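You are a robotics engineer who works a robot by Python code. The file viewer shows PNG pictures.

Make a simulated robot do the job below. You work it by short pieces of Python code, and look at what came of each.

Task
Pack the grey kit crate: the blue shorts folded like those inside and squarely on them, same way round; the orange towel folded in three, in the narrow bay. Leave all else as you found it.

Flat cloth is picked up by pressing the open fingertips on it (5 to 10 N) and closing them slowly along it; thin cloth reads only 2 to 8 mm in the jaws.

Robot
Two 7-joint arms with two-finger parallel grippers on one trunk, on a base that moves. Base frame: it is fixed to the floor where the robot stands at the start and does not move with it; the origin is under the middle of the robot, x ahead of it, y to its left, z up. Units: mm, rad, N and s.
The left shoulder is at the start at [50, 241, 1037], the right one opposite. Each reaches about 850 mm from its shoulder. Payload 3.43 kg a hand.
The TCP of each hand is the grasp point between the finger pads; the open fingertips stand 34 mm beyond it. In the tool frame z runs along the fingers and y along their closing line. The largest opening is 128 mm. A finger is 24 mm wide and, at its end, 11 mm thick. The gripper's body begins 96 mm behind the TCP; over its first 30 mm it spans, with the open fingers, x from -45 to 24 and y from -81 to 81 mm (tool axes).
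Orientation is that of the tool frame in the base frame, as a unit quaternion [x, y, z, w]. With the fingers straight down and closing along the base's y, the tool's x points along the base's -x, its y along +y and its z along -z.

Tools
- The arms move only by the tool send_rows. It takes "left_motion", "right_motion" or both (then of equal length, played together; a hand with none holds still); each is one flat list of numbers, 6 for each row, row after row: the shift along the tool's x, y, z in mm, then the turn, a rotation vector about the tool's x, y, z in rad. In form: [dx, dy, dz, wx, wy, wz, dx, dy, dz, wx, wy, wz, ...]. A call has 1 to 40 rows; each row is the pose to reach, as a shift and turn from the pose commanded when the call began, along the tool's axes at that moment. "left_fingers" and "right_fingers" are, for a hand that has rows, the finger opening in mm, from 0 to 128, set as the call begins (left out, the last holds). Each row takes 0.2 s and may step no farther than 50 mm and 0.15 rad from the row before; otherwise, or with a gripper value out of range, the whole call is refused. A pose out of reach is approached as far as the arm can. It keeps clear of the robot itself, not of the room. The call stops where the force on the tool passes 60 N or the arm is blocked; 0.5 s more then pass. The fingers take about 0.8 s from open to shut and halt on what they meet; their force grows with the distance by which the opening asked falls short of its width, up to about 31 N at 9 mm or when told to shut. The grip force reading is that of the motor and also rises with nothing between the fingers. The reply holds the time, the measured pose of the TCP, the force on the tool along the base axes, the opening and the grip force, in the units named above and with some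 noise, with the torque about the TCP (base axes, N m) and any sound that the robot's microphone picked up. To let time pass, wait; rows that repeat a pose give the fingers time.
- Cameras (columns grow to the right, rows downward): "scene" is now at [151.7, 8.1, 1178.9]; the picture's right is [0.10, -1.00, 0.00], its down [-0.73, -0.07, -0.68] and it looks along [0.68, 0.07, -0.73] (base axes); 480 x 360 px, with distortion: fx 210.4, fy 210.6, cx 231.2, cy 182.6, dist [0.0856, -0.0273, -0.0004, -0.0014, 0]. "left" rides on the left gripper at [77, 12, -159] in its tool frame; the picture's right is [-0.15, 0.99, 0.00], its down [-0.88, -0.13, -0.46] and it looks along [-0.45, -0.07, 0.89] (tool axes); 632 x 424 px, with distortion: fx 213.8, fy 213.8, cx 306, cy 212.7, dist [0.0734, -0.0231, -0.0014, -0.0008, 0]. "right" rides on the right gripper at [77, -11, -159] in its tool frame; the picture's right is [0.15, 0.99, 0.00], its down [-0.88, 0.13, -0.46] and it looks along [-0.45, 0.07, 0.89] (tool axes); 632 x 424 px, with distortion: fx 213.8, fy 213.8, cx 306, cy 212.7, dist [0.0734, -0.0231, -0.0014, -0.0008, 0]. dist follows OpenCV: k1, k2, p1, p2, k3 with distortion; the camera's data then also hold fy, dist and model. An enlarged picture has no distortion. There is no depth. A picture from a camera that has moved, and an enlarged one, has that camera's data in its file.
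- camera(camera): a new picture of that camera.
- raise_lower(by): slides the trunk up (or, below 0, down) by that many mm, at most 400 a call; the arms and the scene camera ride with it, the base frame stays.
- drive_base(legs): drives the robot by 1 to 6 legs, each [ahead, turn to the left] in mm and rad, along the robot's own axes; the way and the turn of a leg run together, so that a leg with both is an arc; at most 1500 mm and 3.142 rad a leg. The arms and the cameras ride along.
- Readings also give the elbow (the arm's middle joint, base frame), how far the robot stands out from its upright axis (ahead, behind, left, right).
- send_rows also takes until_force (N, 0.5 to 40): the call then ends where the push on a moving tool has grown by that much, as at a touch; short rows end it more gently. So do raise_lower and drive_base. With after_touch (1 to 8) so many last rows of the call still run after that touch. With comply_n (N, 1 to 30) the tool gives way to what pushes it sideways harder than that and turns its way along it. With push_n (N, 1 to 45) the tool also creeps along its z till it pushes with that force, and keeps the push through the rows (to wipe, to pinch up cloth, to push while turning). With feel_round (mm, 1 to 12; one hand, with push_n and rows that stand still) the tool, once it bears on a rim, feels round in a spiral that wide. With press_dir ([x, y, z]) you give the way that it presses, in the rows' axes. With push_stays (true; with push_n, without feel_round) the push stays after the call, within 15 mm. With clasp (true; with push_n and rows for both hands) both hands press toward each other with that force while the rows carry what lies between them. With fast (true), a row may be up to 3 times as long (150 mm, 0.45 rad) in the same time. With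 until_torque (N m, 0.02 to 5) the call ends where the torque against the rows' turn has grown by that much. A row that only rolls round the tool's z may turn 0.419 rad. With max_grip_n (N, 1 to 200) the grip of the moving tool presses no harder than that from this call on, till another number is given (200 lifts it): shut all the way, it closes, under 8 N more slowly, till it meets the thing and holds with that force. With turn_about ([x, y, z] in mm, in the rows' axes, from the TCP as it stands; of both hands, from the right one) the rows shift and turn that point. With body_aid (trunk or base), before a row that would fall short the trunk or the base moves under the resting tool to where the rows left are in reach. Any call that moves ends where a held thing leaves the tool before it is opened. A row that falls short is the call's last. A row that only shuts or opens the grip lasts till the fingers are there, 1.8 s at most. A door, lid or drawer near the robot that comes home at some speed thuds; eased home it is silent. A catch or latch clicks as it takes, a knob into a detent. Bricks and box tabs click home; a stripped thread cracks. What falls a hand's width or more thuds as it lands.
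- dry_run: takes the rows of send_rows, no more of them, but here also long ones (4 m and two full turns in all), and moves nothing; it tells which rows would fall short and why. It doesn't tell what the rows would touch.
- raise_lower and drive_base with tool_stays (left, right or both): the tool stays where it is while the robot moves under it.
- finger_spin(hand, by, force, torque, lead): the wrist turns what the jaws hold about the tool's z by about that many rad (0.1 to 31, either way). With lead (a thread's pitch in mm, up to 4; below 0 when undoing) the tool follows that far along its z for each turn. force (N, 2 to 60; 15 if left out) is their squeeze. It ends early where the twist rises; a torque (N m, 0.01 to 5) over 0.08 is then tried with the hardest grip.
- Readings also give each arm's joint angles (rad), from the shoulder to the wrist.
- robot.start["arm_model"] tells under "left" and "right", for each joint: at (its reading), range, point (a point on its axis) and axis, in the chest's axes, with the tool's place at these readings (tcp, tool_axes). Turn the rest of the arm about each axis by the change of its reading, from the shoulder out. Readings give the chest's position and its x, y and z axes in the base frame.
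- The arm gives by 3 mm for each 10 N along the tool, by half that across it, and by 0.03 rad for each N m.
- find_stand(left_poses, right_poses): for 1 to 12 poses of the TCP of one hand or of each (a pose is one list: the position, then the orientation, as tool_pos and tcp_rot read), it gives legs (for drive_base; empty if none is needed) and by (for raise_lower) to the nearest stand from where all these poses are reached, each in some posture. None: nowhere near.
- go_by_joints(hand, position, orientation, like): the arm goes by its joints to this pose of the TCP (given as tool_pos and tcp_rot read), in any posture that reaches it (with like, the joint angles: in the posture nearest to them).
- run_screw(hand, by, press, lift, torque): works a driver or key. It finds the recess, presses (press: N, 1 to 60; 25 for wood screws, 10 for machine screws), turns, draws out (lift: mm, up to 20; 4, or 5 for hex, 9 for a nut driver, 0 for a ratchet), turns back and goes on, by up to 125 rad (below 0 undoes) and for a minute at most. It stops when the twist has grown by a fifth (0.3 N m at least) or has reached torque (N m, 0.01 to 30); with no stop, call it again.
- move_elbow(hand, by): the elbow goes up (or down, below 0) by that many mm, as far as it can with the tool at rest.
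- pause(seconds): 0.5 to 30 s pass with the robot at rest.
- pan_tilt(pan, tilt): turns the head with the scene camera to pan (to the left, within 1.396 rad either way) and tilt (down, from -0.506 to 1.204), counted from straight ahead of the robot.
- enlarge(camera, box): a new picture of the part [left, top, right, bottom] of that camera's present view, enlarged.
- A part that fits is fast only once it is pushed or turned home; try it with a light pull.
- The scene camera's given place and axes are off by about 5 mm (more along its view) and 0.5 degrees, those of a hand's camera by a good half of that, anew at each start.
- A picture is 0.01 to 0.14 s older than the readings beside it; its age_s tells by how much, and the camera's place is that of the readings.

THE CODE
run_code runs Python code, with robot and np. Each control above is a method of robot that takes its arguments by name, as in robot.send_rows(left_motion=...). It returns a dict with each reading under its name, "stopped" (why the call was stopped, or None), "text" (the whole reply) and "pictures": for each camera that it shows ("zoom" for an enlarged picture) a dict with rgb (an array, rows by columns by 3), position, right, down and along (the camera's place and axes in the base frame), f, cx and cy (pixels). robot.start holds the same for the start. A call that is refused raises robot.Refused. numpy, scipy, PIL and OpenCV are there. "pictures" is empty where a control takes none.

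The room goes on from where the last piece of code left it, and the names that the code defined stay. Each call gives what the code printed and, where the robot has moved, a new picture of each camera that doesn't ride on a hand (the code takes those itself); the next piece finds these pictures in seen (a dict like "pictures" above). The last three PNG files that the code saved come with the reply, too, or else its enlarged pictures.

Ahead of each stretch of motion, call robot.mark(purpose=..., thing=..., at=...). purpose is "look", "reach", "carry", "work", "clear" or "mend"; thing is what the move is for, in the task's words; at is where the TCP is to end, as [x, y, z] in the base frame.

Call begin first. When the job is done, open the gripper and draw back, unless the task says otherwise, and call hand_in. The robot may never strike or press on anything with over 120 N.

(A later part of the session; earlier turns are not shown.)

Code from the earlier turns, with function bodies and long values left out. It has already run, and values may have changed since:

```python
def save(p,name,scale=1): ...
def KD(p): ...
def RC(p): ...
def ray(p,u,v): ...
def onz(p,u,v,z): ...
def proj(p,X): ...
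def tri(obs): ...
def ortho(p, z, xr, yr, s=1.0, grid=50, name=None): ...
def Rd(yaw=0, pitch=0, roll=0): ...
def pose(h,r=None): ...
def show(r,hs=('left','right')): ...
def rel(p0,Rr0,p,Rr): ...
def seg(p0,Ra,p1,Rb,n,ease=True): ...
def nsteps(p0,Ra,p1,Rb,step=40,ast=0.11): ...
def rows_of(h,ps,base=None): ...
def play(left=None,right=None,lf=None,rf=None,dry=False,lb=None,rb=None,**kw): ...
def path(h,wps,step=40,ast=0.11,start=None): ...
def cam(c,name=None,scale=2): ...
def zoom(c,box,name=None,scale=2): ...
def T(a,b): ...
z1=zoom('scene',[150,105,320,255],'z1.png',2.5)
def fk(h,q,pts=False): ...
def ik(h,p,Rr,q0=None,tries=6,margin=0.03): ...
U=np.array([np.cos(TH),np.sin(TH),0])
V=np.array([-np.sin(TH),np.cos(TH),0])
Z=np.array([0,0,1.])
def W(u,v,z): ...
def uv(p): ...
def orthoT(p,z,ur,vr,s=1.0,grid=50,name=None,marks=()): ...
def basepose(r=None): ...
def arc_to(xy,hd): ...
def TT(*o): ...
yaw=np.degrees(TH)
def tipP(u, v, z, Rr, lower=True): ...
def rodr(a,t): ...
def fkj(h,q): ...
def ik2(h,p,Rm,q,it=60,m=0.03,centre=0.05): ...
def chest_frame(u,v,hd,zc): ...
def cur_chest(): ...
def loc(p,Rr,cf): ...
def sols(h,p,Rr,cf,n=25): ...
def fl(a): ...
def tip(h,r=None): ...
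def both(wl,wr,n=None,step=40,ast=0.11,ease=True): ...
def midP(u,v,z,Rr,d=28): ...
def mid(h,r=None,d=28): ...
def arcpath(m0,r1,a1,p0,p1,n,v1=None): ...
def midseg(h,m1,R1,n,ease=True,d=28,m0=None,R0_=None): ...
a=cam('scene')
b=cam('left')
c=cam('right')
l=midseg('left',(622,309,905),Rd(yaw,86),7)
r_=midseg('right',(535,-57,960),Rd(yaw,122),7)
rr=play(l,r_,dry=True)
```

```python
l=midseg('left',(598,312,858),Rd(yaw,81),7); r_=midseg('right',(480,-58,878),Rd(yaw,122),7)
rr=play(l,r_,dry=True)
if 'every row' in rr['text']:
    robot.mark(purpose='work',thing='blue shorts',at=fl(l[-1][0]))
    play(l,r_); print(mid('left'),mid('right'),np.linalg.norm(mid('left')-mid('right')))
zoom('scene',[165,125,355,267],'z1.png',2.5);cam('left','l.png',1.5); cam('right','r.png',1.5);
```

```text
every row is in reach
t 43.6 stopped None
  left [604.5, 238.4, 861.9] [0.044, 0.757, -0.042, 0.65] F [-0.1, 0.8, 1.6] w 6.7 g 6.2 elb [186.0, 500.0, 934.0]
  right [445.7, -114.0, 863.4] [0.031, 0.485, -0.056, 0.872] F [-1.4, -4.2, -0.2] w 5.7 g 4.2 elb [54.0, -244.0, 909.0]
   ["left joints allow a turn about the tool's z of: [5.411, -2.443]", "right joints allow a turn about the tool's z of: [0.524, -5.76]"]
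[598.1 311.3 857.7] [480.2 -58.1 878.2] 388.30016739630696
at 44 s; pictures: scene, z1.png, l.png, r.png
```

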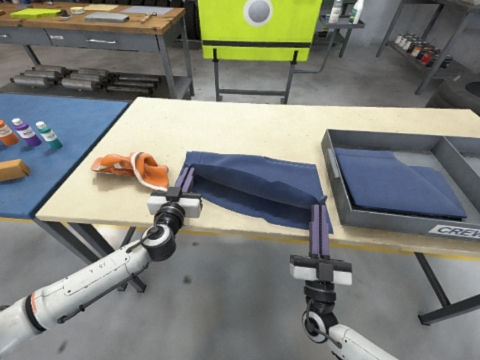

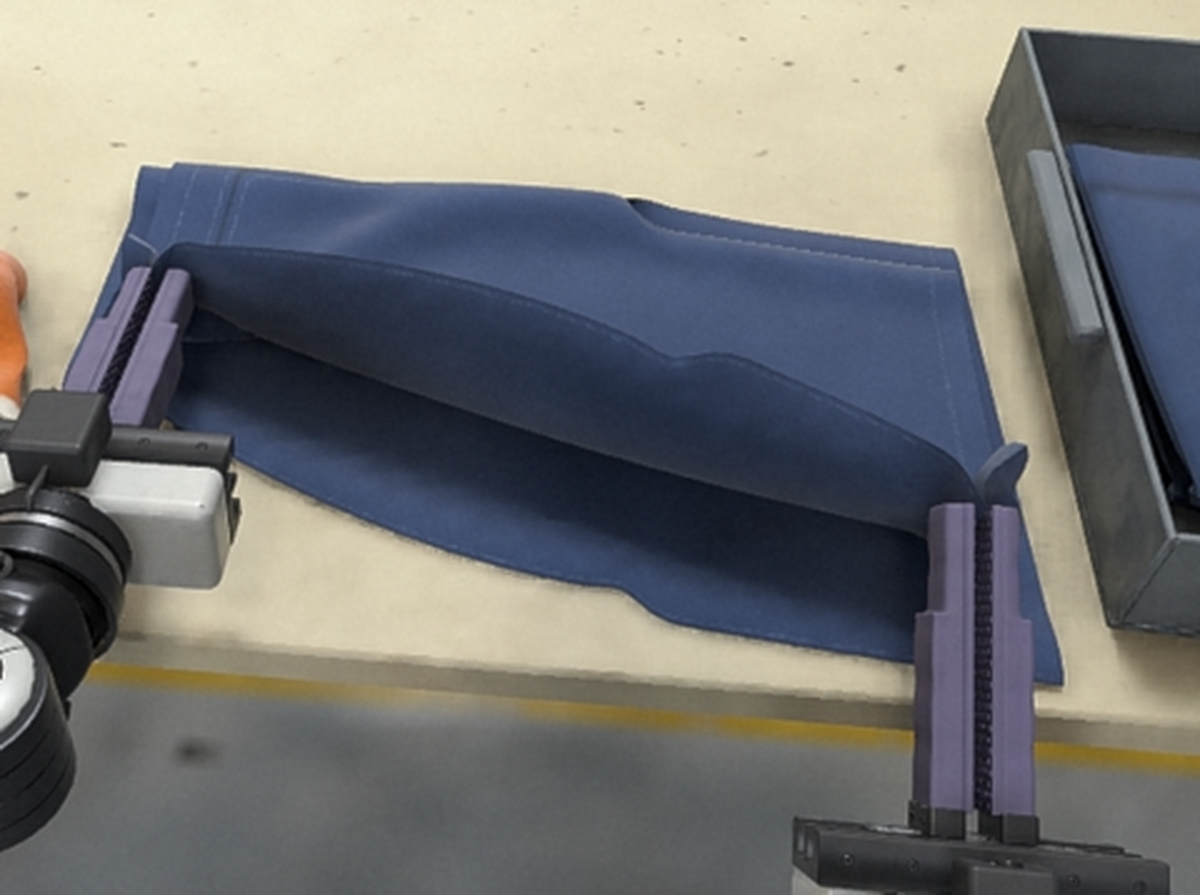

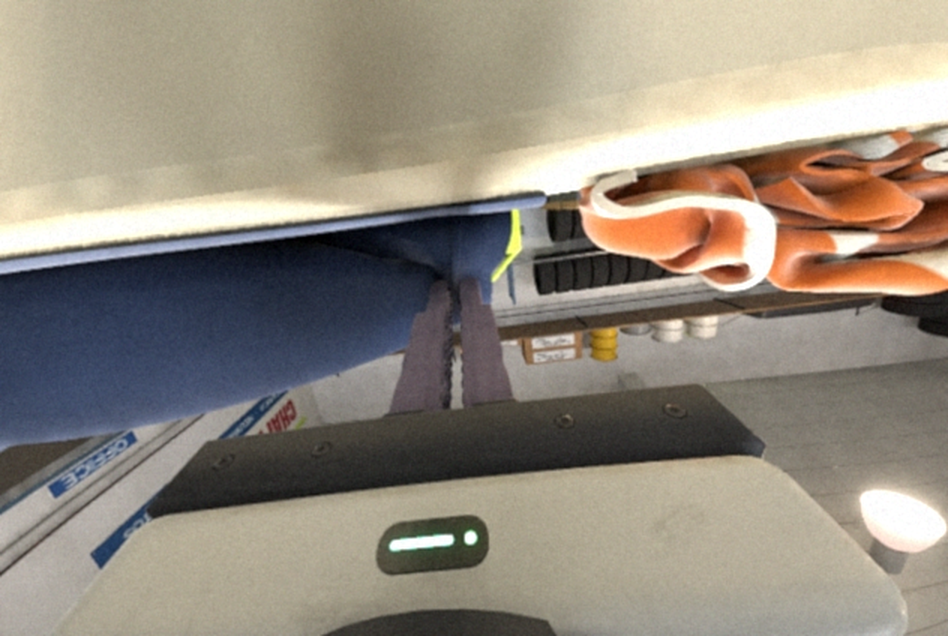

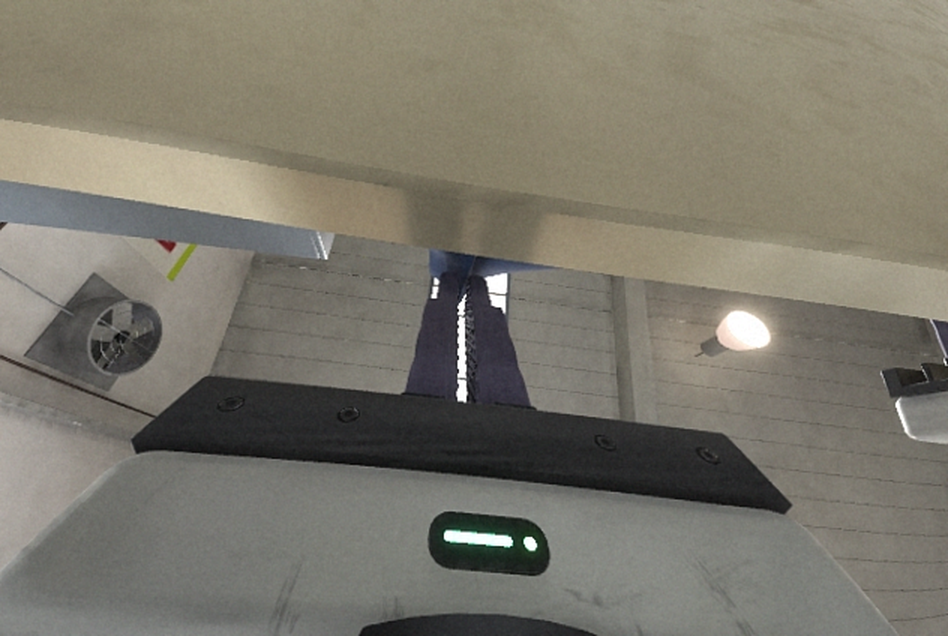

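```python
zz=zoom('scene',[165,125,355,267])
orthoT(zz,808,(400,850),(-180,430),2,grid=25,name='o1.png',marks=[[(770,363),(572,363),(572,325),(482,80),(458,-111),(735,-111),(755,55),(770,77)]]);
orthoT(z1,806,(400,850),(-180,430),2,grid=25,name='o2.png',marks=[[(770,363),(572,363),(572,325),(482,80),(458,-111),(735,-111),(755,55),(770,77)]]);
```

```text
at 44 s; pictures: o1.png, o2.png
```

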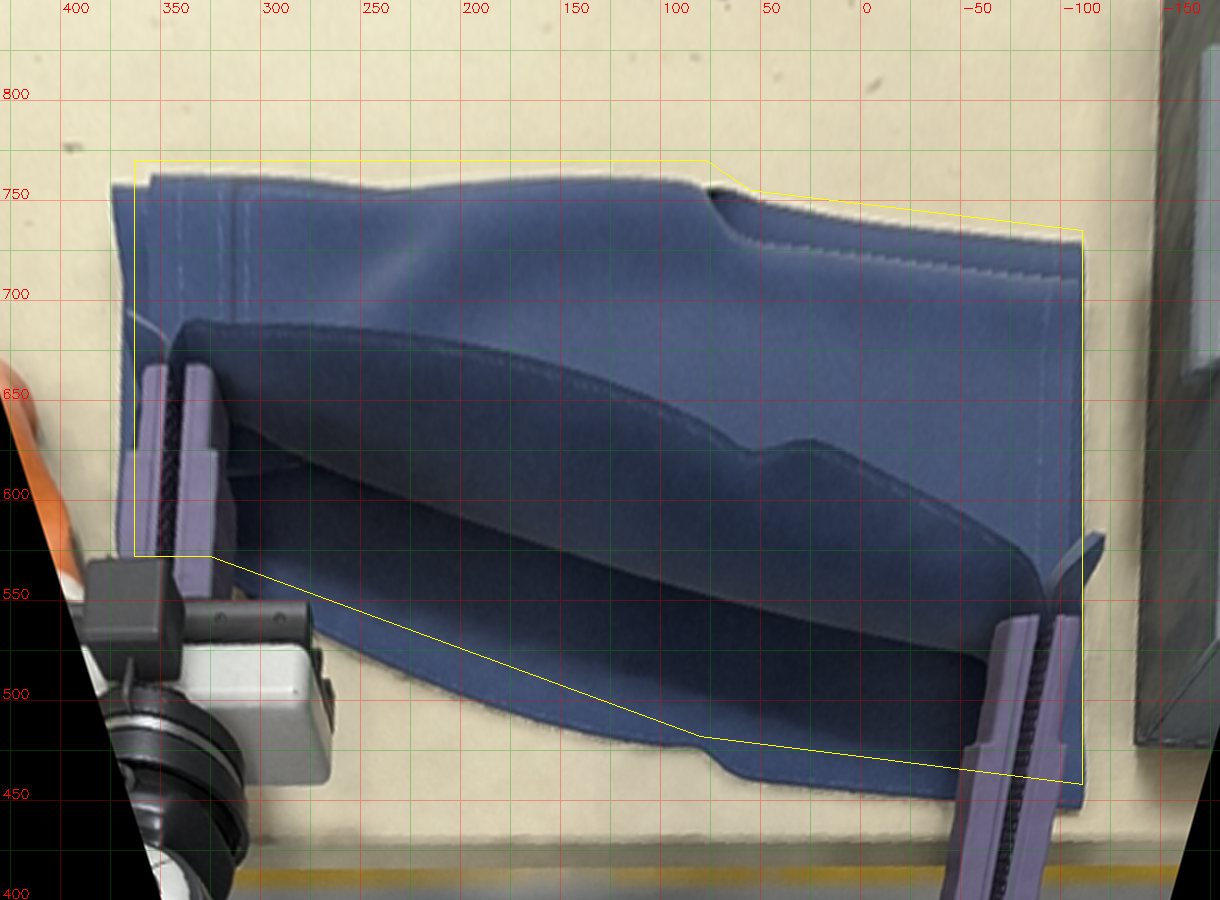

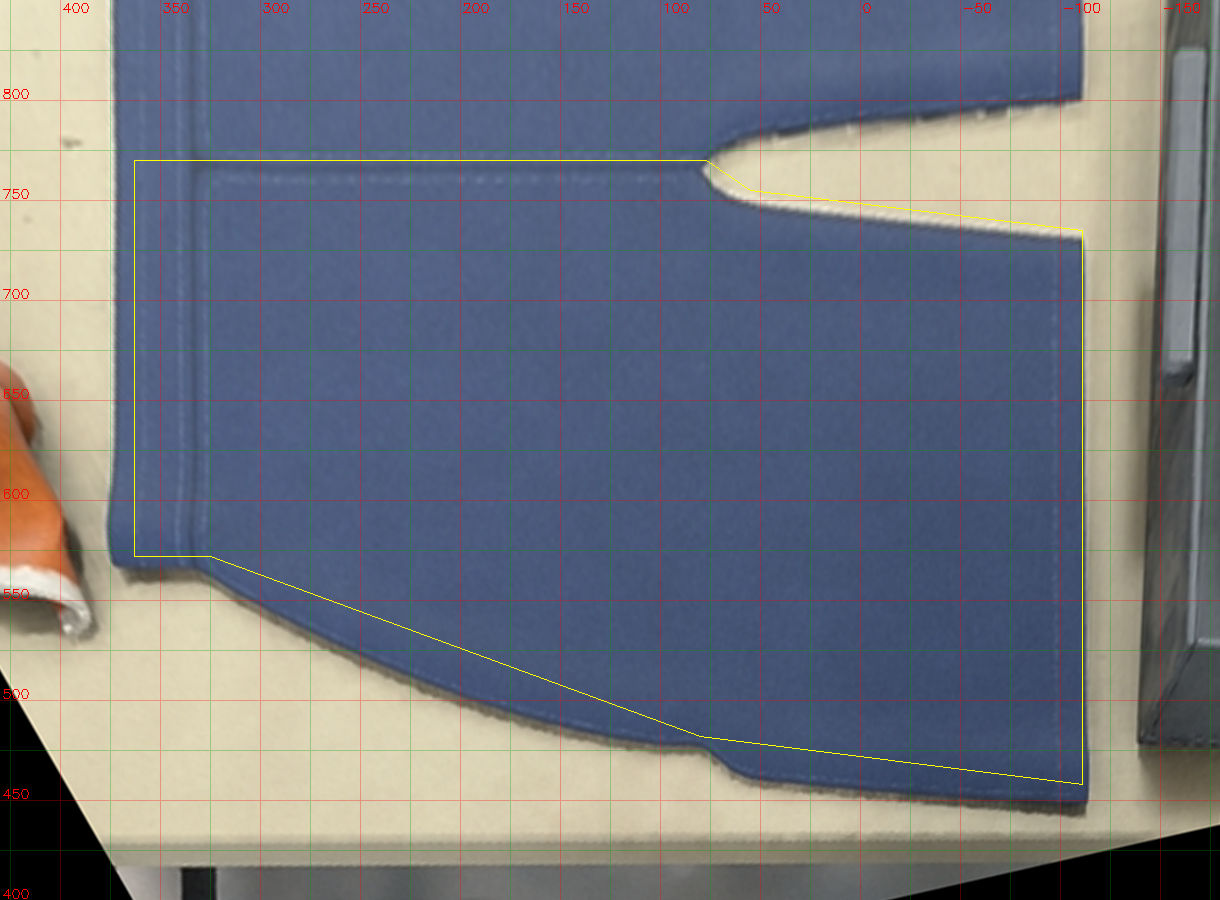

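```python
OUT=[[(766,372),(567,372),(567,330),(478,80),(450,-112),(731,-111),(750,55),(766,78)]]
l=midseg('left',(642,314,900),Rd(yaw,88),5); r_=midseg('right',(548,-61,945),Rd(yaw,122),5)
robot.mark(purpose='mend',thing='blue shorts',at=fl(l[-1][0]))
play(l,r_); print(mid('left'),mid('right'),np.linalg.norm(mid('left')-mid('right')))
zz=zoom('scene',[165,125,355,267],'z1.png',2.5);cam('left','l.png',1.5); cam('right','r.png',1.5);
```

```text
t 45.2 stopped None
  left [648.4, 235.4, 900.9] [0.049, 0.721, -0.041, 0.691] F [-0.8, 1.6, 0.9] w 6.7 g 6.8 elb [210.0, 484.0, 938.0]
  right [512.0, -125.8, 929.4] [0.029, 0.482, -0.052, 0.874] F [-3.9, -2.4, -3.8] w 5.7 g 3.9 elb [87.0, -258.0, 924.0]
   ["left joints allow a turn about the tool's z of: [5.585, -2.443]", "right joints allow a turn about the tool's z of: [0.524, -5.76]"]
[642.3 313.6 899.7] [547.3 -61.4 944.3] 389.40873128372453
at 46 s; pictures: scene, z1.png, l.png, r.png
```

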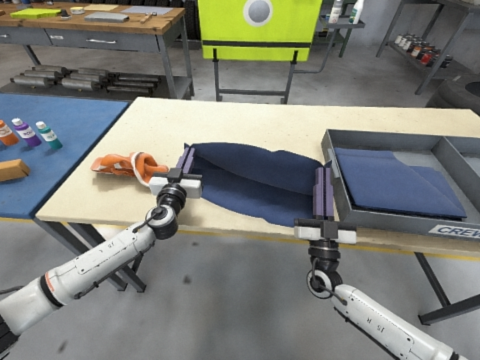

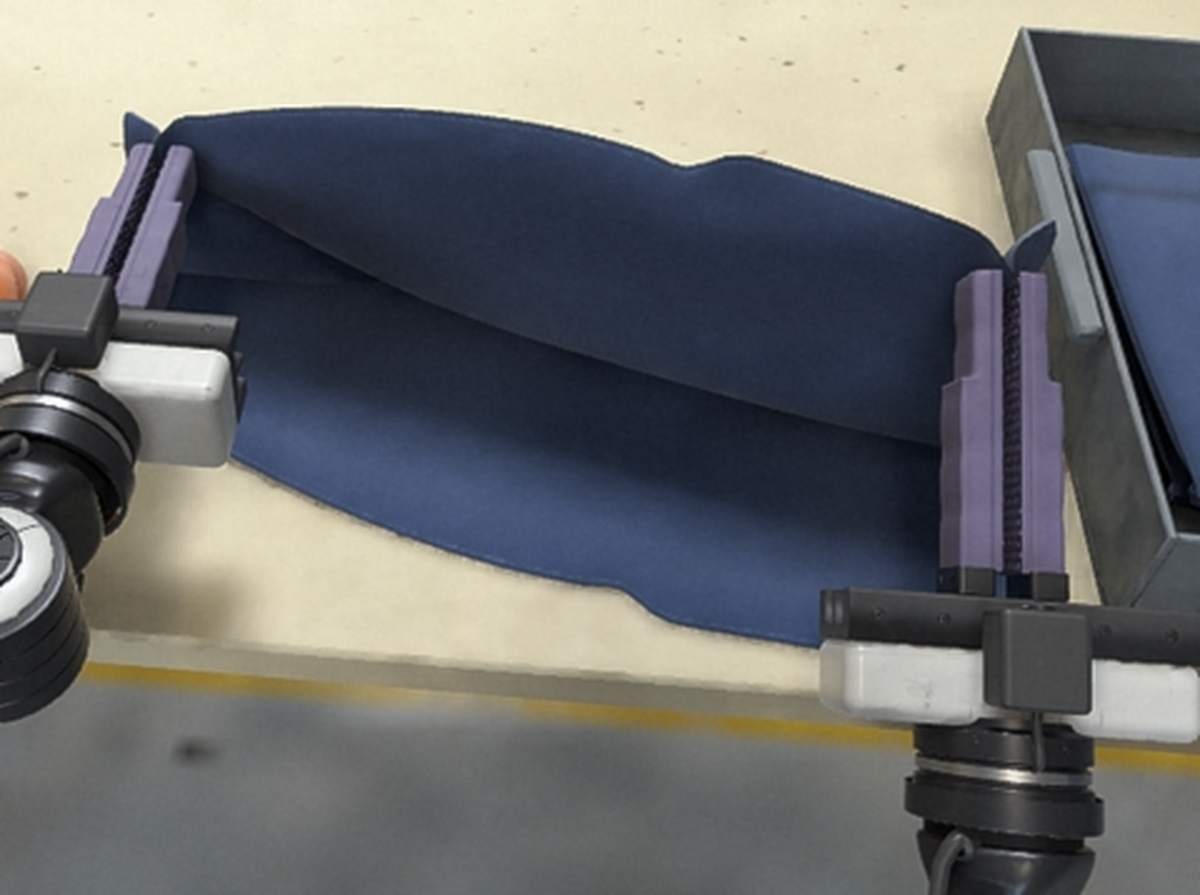

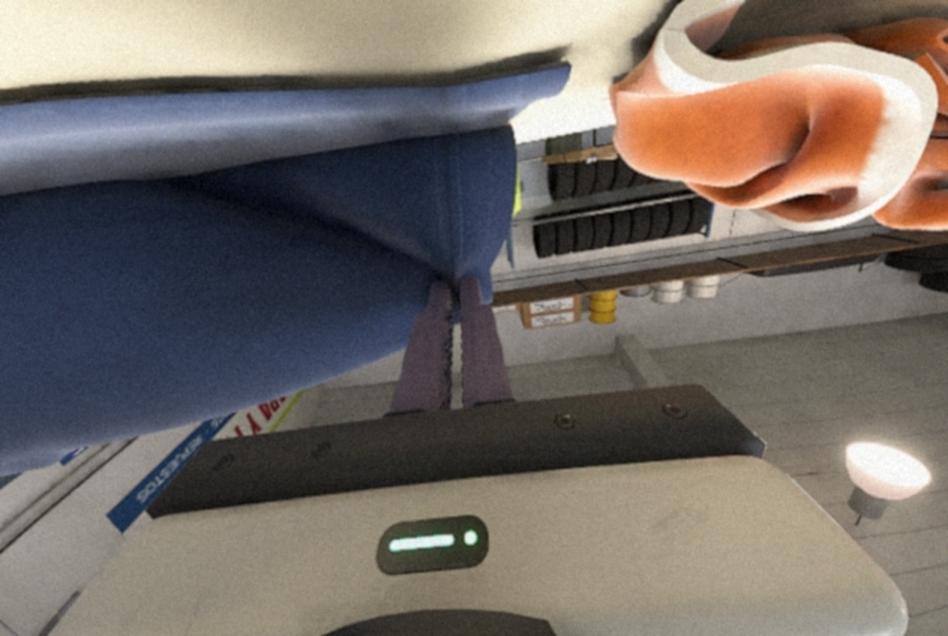

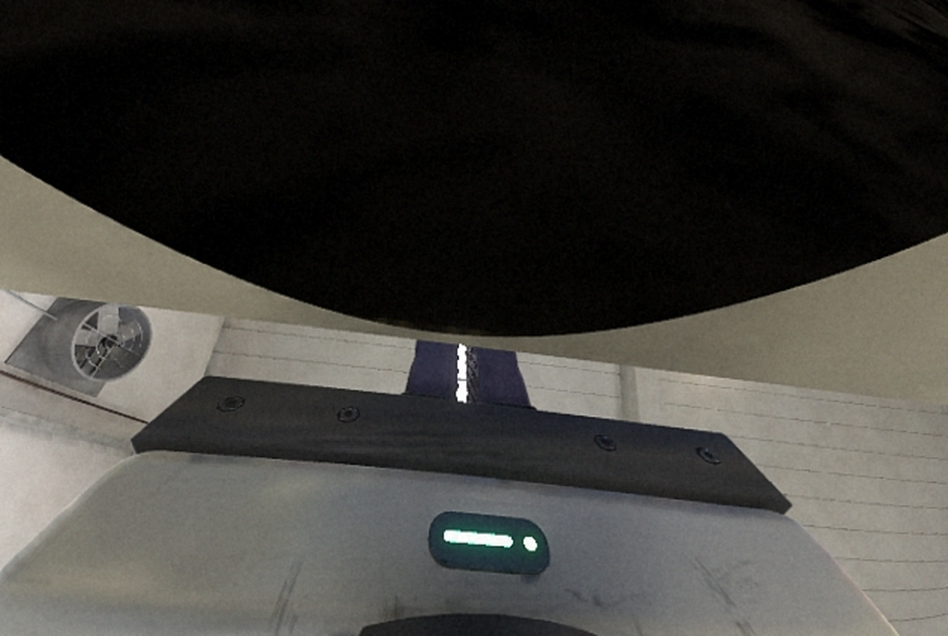

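```python
def boxpts(x,y,z,n=3):
    return np.array([[a,b,c] for a in np.linspace(*x,n) for b in np.linspace(*y,n+2) for c in np.linspace(*z,n)])
def handpts(h,w=128):
    s=12 if h=='left' else -11
    cyl=np.array([[45*np.cos(a),45*np.sin(a),z] for a in np.linspace(0,6.28,12,endpoint=False) for z in np.linspace(-165,-290,6)])
    return {'cam':boxpts((55,102),(s-22,s+22),(-190,-150)),'body':np.vstack([boxpts((-45,24),(-81,81),(-126,-96)),boxpts((-45,30),(-81,81),(-165,-126))]),'wrist':cyl,
            'fing':np.vstack([boxpts((-12,12),(w/2,w/2+11),(-10,34),4),boxpts((-12,12),(-w/2-11,-w/2),(-10,34),4),boxpts((-12,12),(w/2,w/2+20),(-96,-10),5),boxpts((-12,12),(-w/2-20,-w/2),(-96,-10),5)])}
# obstacles as boxes in table axes (u,v,z); crate is turned by about -1.6 deg
def dbox(Pt,lo,hi):
    d=np.maximum(np.maximum(lo-Pt,Pt-hi),0); ins=np.min(np.minimum(Pt-lo,hi-Pt),1); return np.where(ins>0,-ins,np.linalg.norm(d,axis=1))
CA=np.radians(-1.6); CO=np.array([490.,-144.])
def crateXY(Pt):
    d=Pt[:,:2]-CO; c,s=np.cos(CA),np.sin(CA); return np.c_[d[:,0]*c+d[:,1]*s,-d[:,0]*s+d[:,1]*c,Pt[:,2]]
WALLS=[((0,-625,800),(5,0,871)),((370,-625,800),(375,0,871)),((0,-5,800),(375,0,871)),((0,-392,800),(375,-386,871)),((0,-625,800),(375,-619,871)),((110,0,850),(265,14,866))]
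def clear(h,ps,w=128):
    H=handpts(h,w); res={}
    for k,pt in H.items():
        dt=dc=1e9
        for p,Rr in ps:
            Pt=(Rr.apply(pt)+p)@np.array([U,V,Z]).T
            dt=min(dt,dbox(Pt,np.array([437,-870,768]),np.array([1185,735,800])).min())
            Q=crateXY(Pt); dc=min(dc,min(dbox(Q,np.array(a),np.array(b)).min() for a,b in WALLS))
        res[k]=(round(dt),round(dc))
    print(h,'clear (table,crate)',res); return res
clear('right',[pose('right')],6); clear('left',[pose('left')],6)
l=midseg('left',(617,312,852),Rd(yaw,72),6); r_=midseg('right',(500,-59,858),Rd(yaw,108),6)
for i in range(6): clear('right',r_[i:i+1],6)
clear('left',l,6)
rr=play(l,r_,dry=True)
```

```text
right clear (table,crate) {'cam': (-2, 73), 'body': (33, 34), 'wrist': (29, 103), 'fing': (68, 63)}
left clear (table,crate) {'cam': (5, 450), 'body': (76, 376), 'wrist': (63, 417), 'fing': (87, 425)}
right clear (table,crate) {'cam': (9, 83), 'body': (32, 43), 'wrist': (39, 112), 'fing': (61, 62)}
right clear (table,crate) {'cam': (24, 98), 'body': (32, 55), 'wrist': (53, 124), 'fing': (50, 61)}
right clear (table,crate) {'cam': (43, 116), 'body': (31, 68), 'wrist': (69, 139), 'fing': (43, 61)}
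right clear (table,crate) {'cam': (63, 135), 'body': (32, 82), 'wrist': (85, 153), 'fing': (36, 62)}
right clear (table,crate) {'cam': (80, 149), 'body': (40, 93), 'wrist': (98, 166), 'fing': (30, 64)}
right clear (table,crate) {'cam': (91, 159), 'body': (48, 101), 'wrist': (107, 174), 'fing': (24, 66)}
left clear (table,crate) {'cam': (6, 449), 'body': (67, 375), 'wrist': (64, 417), 'fing': (39, 422)}
every row is in reach
at 46 s; pictures: scene
```

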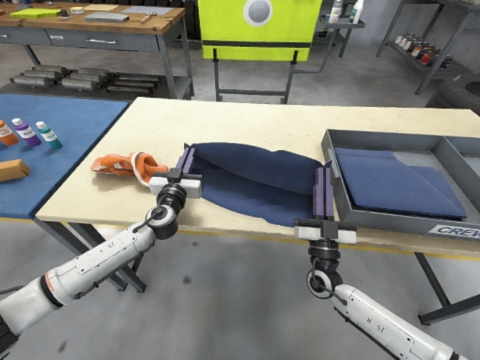

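```python
robot.mark(purpose='work',thing='blue shorts',at=fl(l[-1][0]))
play(l,r_); print(mid('left'),mid('right'),np.linalg.norm(mid('left')-mid('right')))
zz=zoom('scene',[165,125,355,267],'z1.png',2.5)
orthoT(zz,812,(400,850),(-180,430),2,grid=25,name='o1.png',marks=OUT);
```

```text
t 47.5 stopped None
  left [624.2, 236.9, 860.1] [0.049, 0.808, -0.038, 0.587] F [1.5, 1.0, 0.2] w 6.7 g 6.1 elb [215.0, 500.0, 950.0]
  right [463.0, -116.8, 850.1] [0.035, 0.586, -0.05, 0.808] F [-2.3, -2.6, 0.7] w 5.7 g 4.2 elb [38.0, -263.0, 916.0]
   ["left joints allow a turn about the tool's z of: [5.411, -2.269]", "right joints allow a turn about the tool's z of: [0.698, -5.76]"]
[616.8 312.2 851.5] [500.5 -58.6 858.8] 388.67932798130647
at 48 s; pictures: scene, z1.png, o1.png
```

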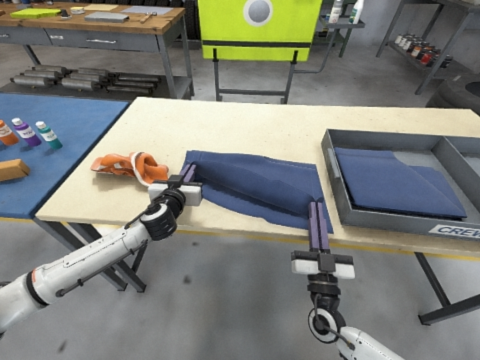

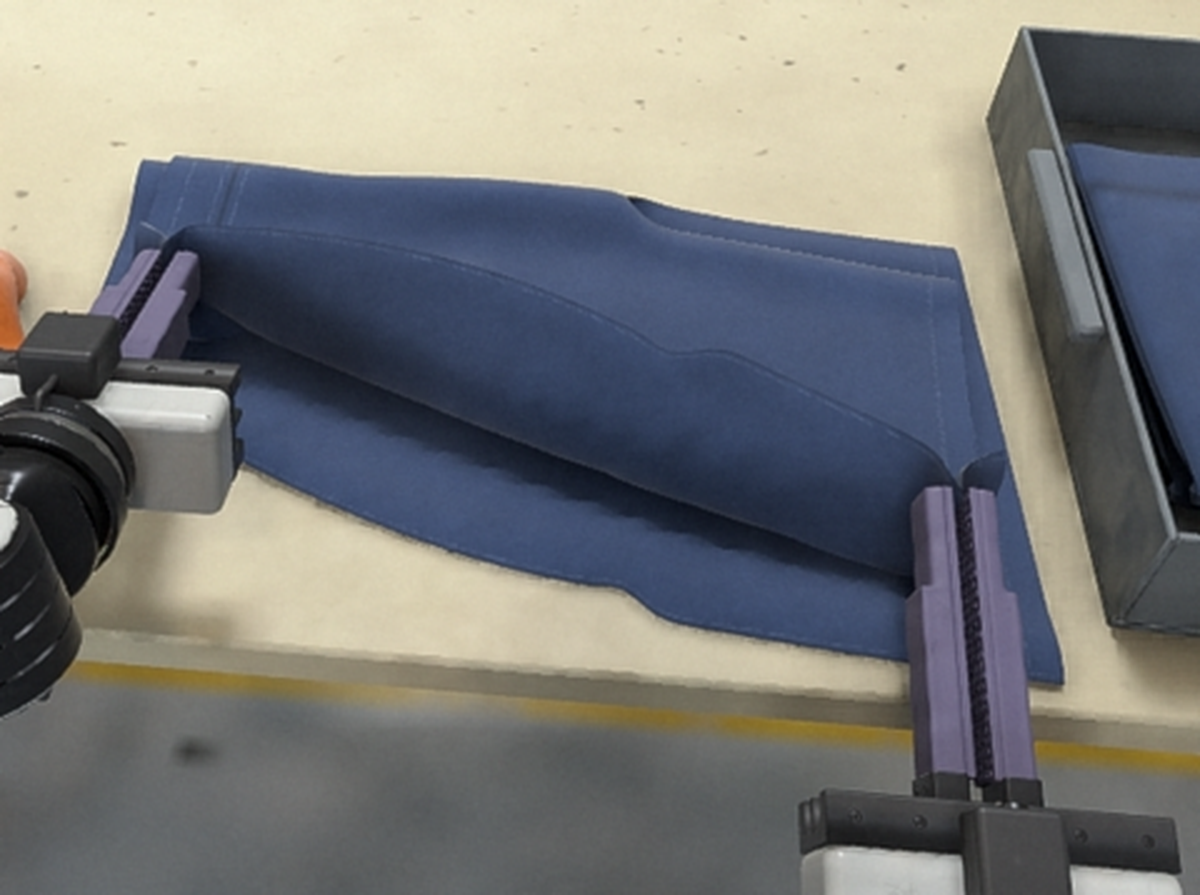

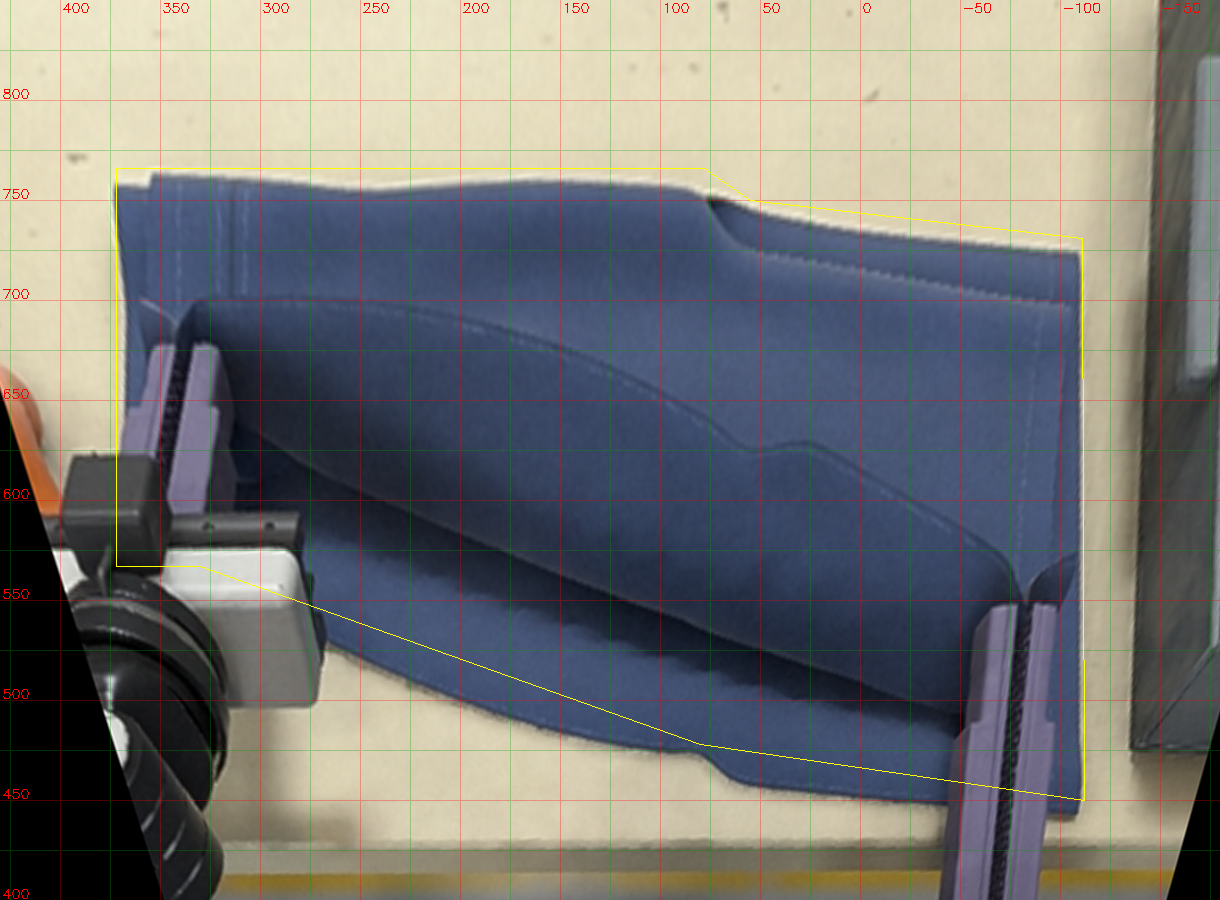

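```python
l=midseg('left',(594,312,854),Rd(yaw,81),4); r_=midseg('right',(467,-58,866),Rd(yaw,124),4)
clear('left',l,6);clear('right',r_,6)
rr=play(l,r_,dry=True)
if 'every row' in rr['text']:
    robot.mark(purpose='work',thing='blue shorts',at=fl(l[-1][0]))
    play(l,r_); print(mid('left'),mid('right'),np.linalg.norm(mid('left')-mid('right')))
zz=zoom('scene',[165,125,355,267],'z1.png',2.5)
orthoT(zz,812,(400,850),(-180,430),2,grid=25,name='o1.png',marks=OUT);cam('left','l.png',1.5);
```

```text
left clear (table,crate) {'cam': (24, 451), 'body': (48, 375), 'wrist': (57, 418), 'fing': (39, 423)}
right clear (table,crate) {'cam': (92, 161), 'body': (50, 103), 'wrist': (109, 177), 'fing': (24, 68)}
every row is in reach
t 48.9 stopped None
  left [600.5, 239.2, 858.7] [0.048, 0.758, -0.038, 0.65] F [-0.9, 2.0, 0.6] w 6.7 g 6.2 elb [182.0, 500.0, 932.0]
  right [433.3, -112.8, 850.5] [0.031, 0.472, -0.053, 0.88] F [-1.7, -3.1, -1.4] w 5.7 g 3.4 elb [53.0, -236.0, 905.0]
   ["left joints allow a turn about the tool's z of: [5.411, -2.443]", "right joints allow a turn about the tool's z of: [0.524, -5.76]"]
[594.  311.7 854.4] [467.2 -58.4 866. ] 391.3908660150361
at 49 s; pictures: scene, z1.png, o1.png, l.png
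```

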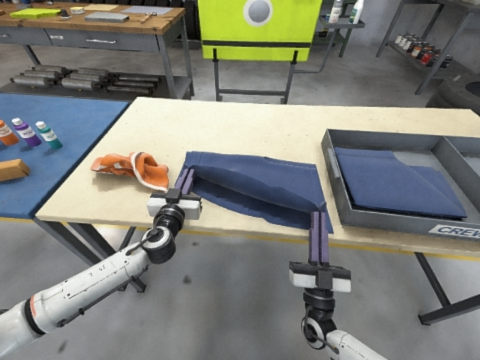

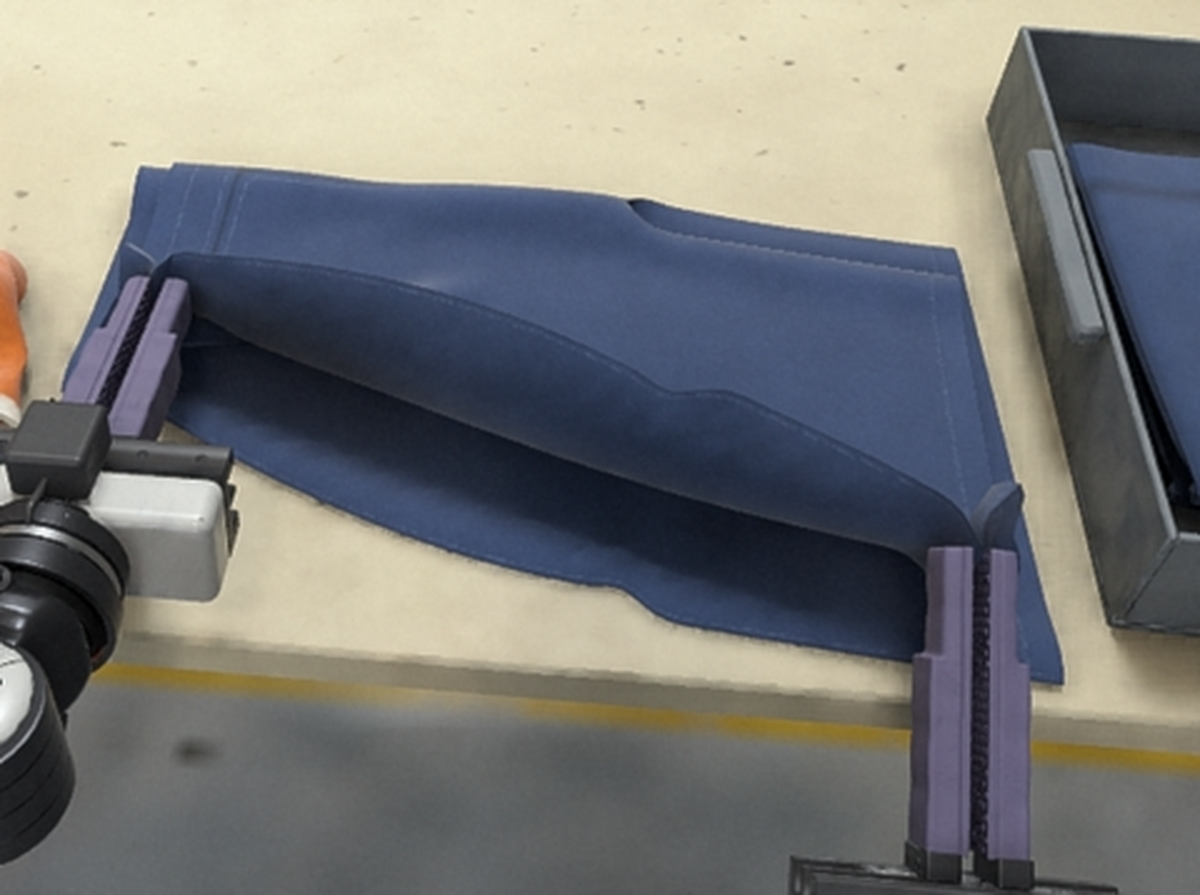

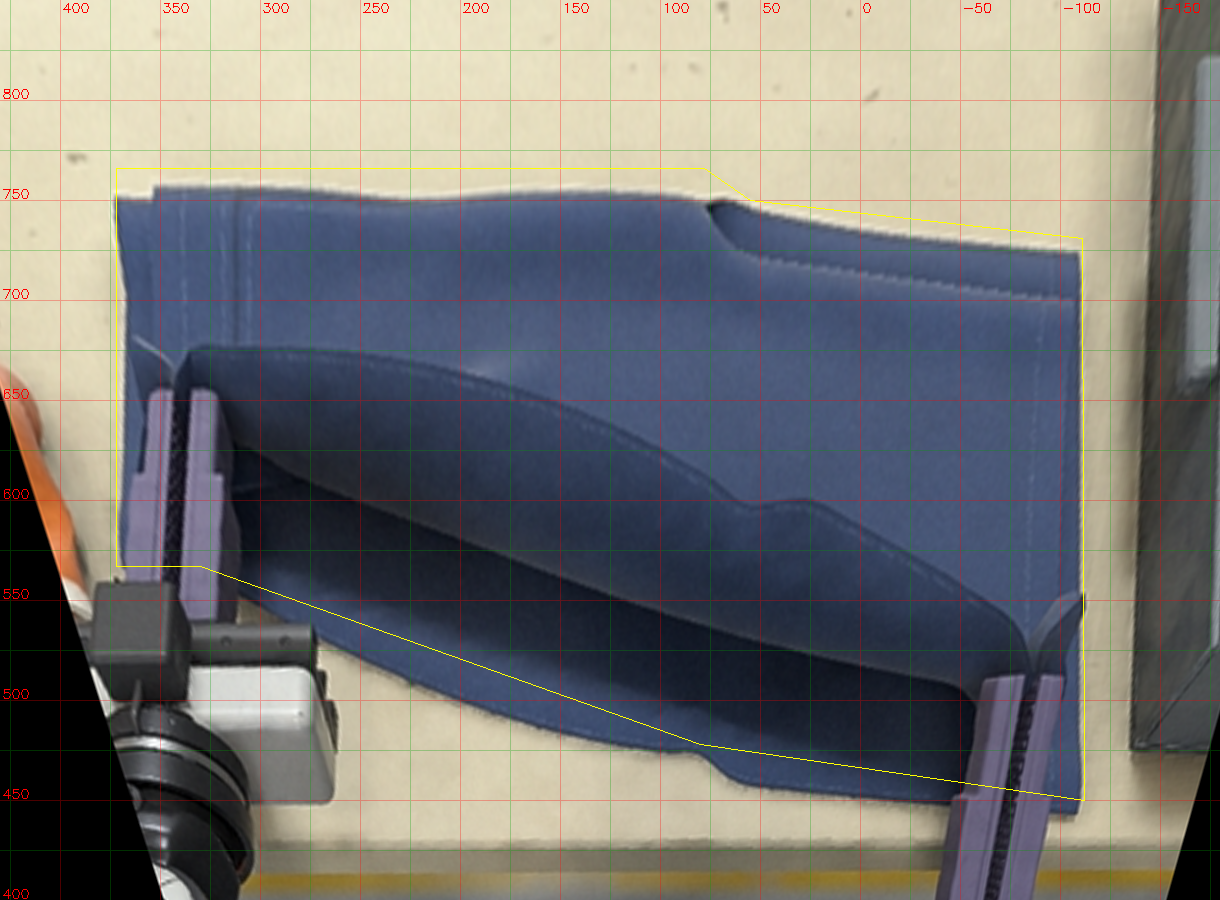

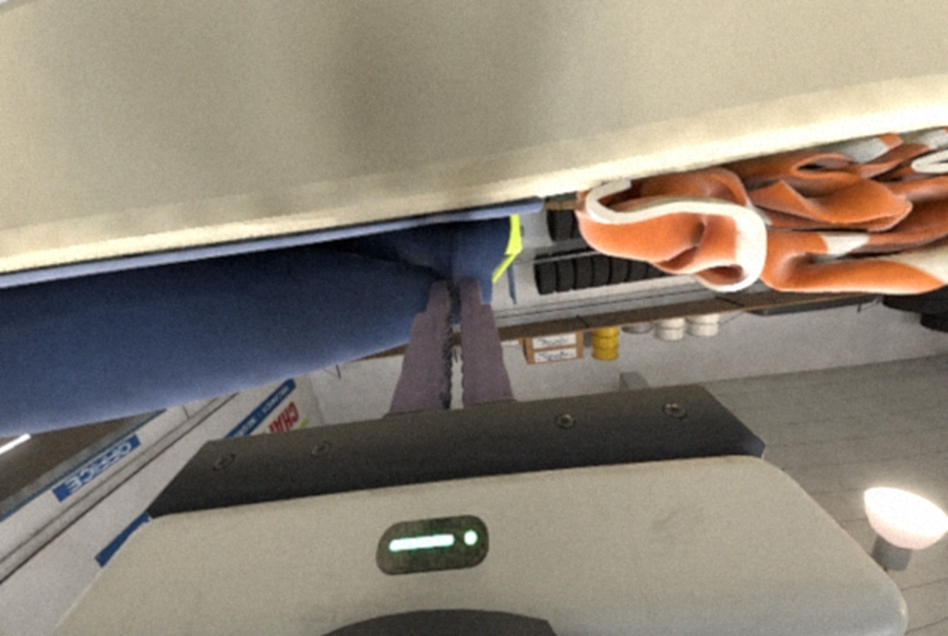

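```python
ml,mr=mid('left'),mid('right')
l=midseg('left',ml+[-4,0,0],Rd(yaw,81),2,ease=False)+midseg('left',ml+[-90,0,35],Rd(yaw,75),3,m0=ml+[-4,0,0])
r_=midseg('right',mr+[-4,0,0],Rd(yaw,124),2,ease=False)+midseg('right',mr+[-80,0,30],Rd(yaw,110),3,m0=mr+[-4,0,0])
clear('left',l,40);clear('right',r_,40)
rr=play(l,r_,dry=True)
if 'every row' in rr['text']:
    robot.mark(purpose='clear',thing='blue shorts',at=fl(l[-1][0]))
    play(l,r_,40,40)
zz=zoom('scene',[165,125,355,267],'z1.png',2.5)
orthoT(zz,812,(400,850),(-180,430),2,grid=25,name='o1.png',marks=OUT);cam('left','l.png',1.5);
```

```text
left clear (table,crate) {'cam': (33, 453), 'body': (48, 375), 'wrist': (58, 420), 'fing': (42, 407)}
right clear (table,crate) {'cam': (101, 171), 'body': (61, 117), 'wrist': (117, 189), 'fing': (27, 56)}
every row is in reach
t 50.4 stopped None
  left [512.3, 250.8, 896.7] [0.047, 0.791, -0.041, 0.608] F [-0.1, 2.4, 2.8] w 39.9 g 0.1 elb [150.0, 548.0, 950.0]
  right [350.8, -101.6, 886.4] [0.033, 0.573, -0.053, 0.817] F [-1.9, -4.7, -0.4] w 39.7 g 0.0 elb [-30.0, -293.0, 936.0]
   ["left joints allow a turn about the tool's z of: [5.411, -2.618]", "right joints allow a turn about the tool's z of: [0.873, -5.236]"]
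at 50 s; pictures: scene, z1.png, o1.png, l.png
```

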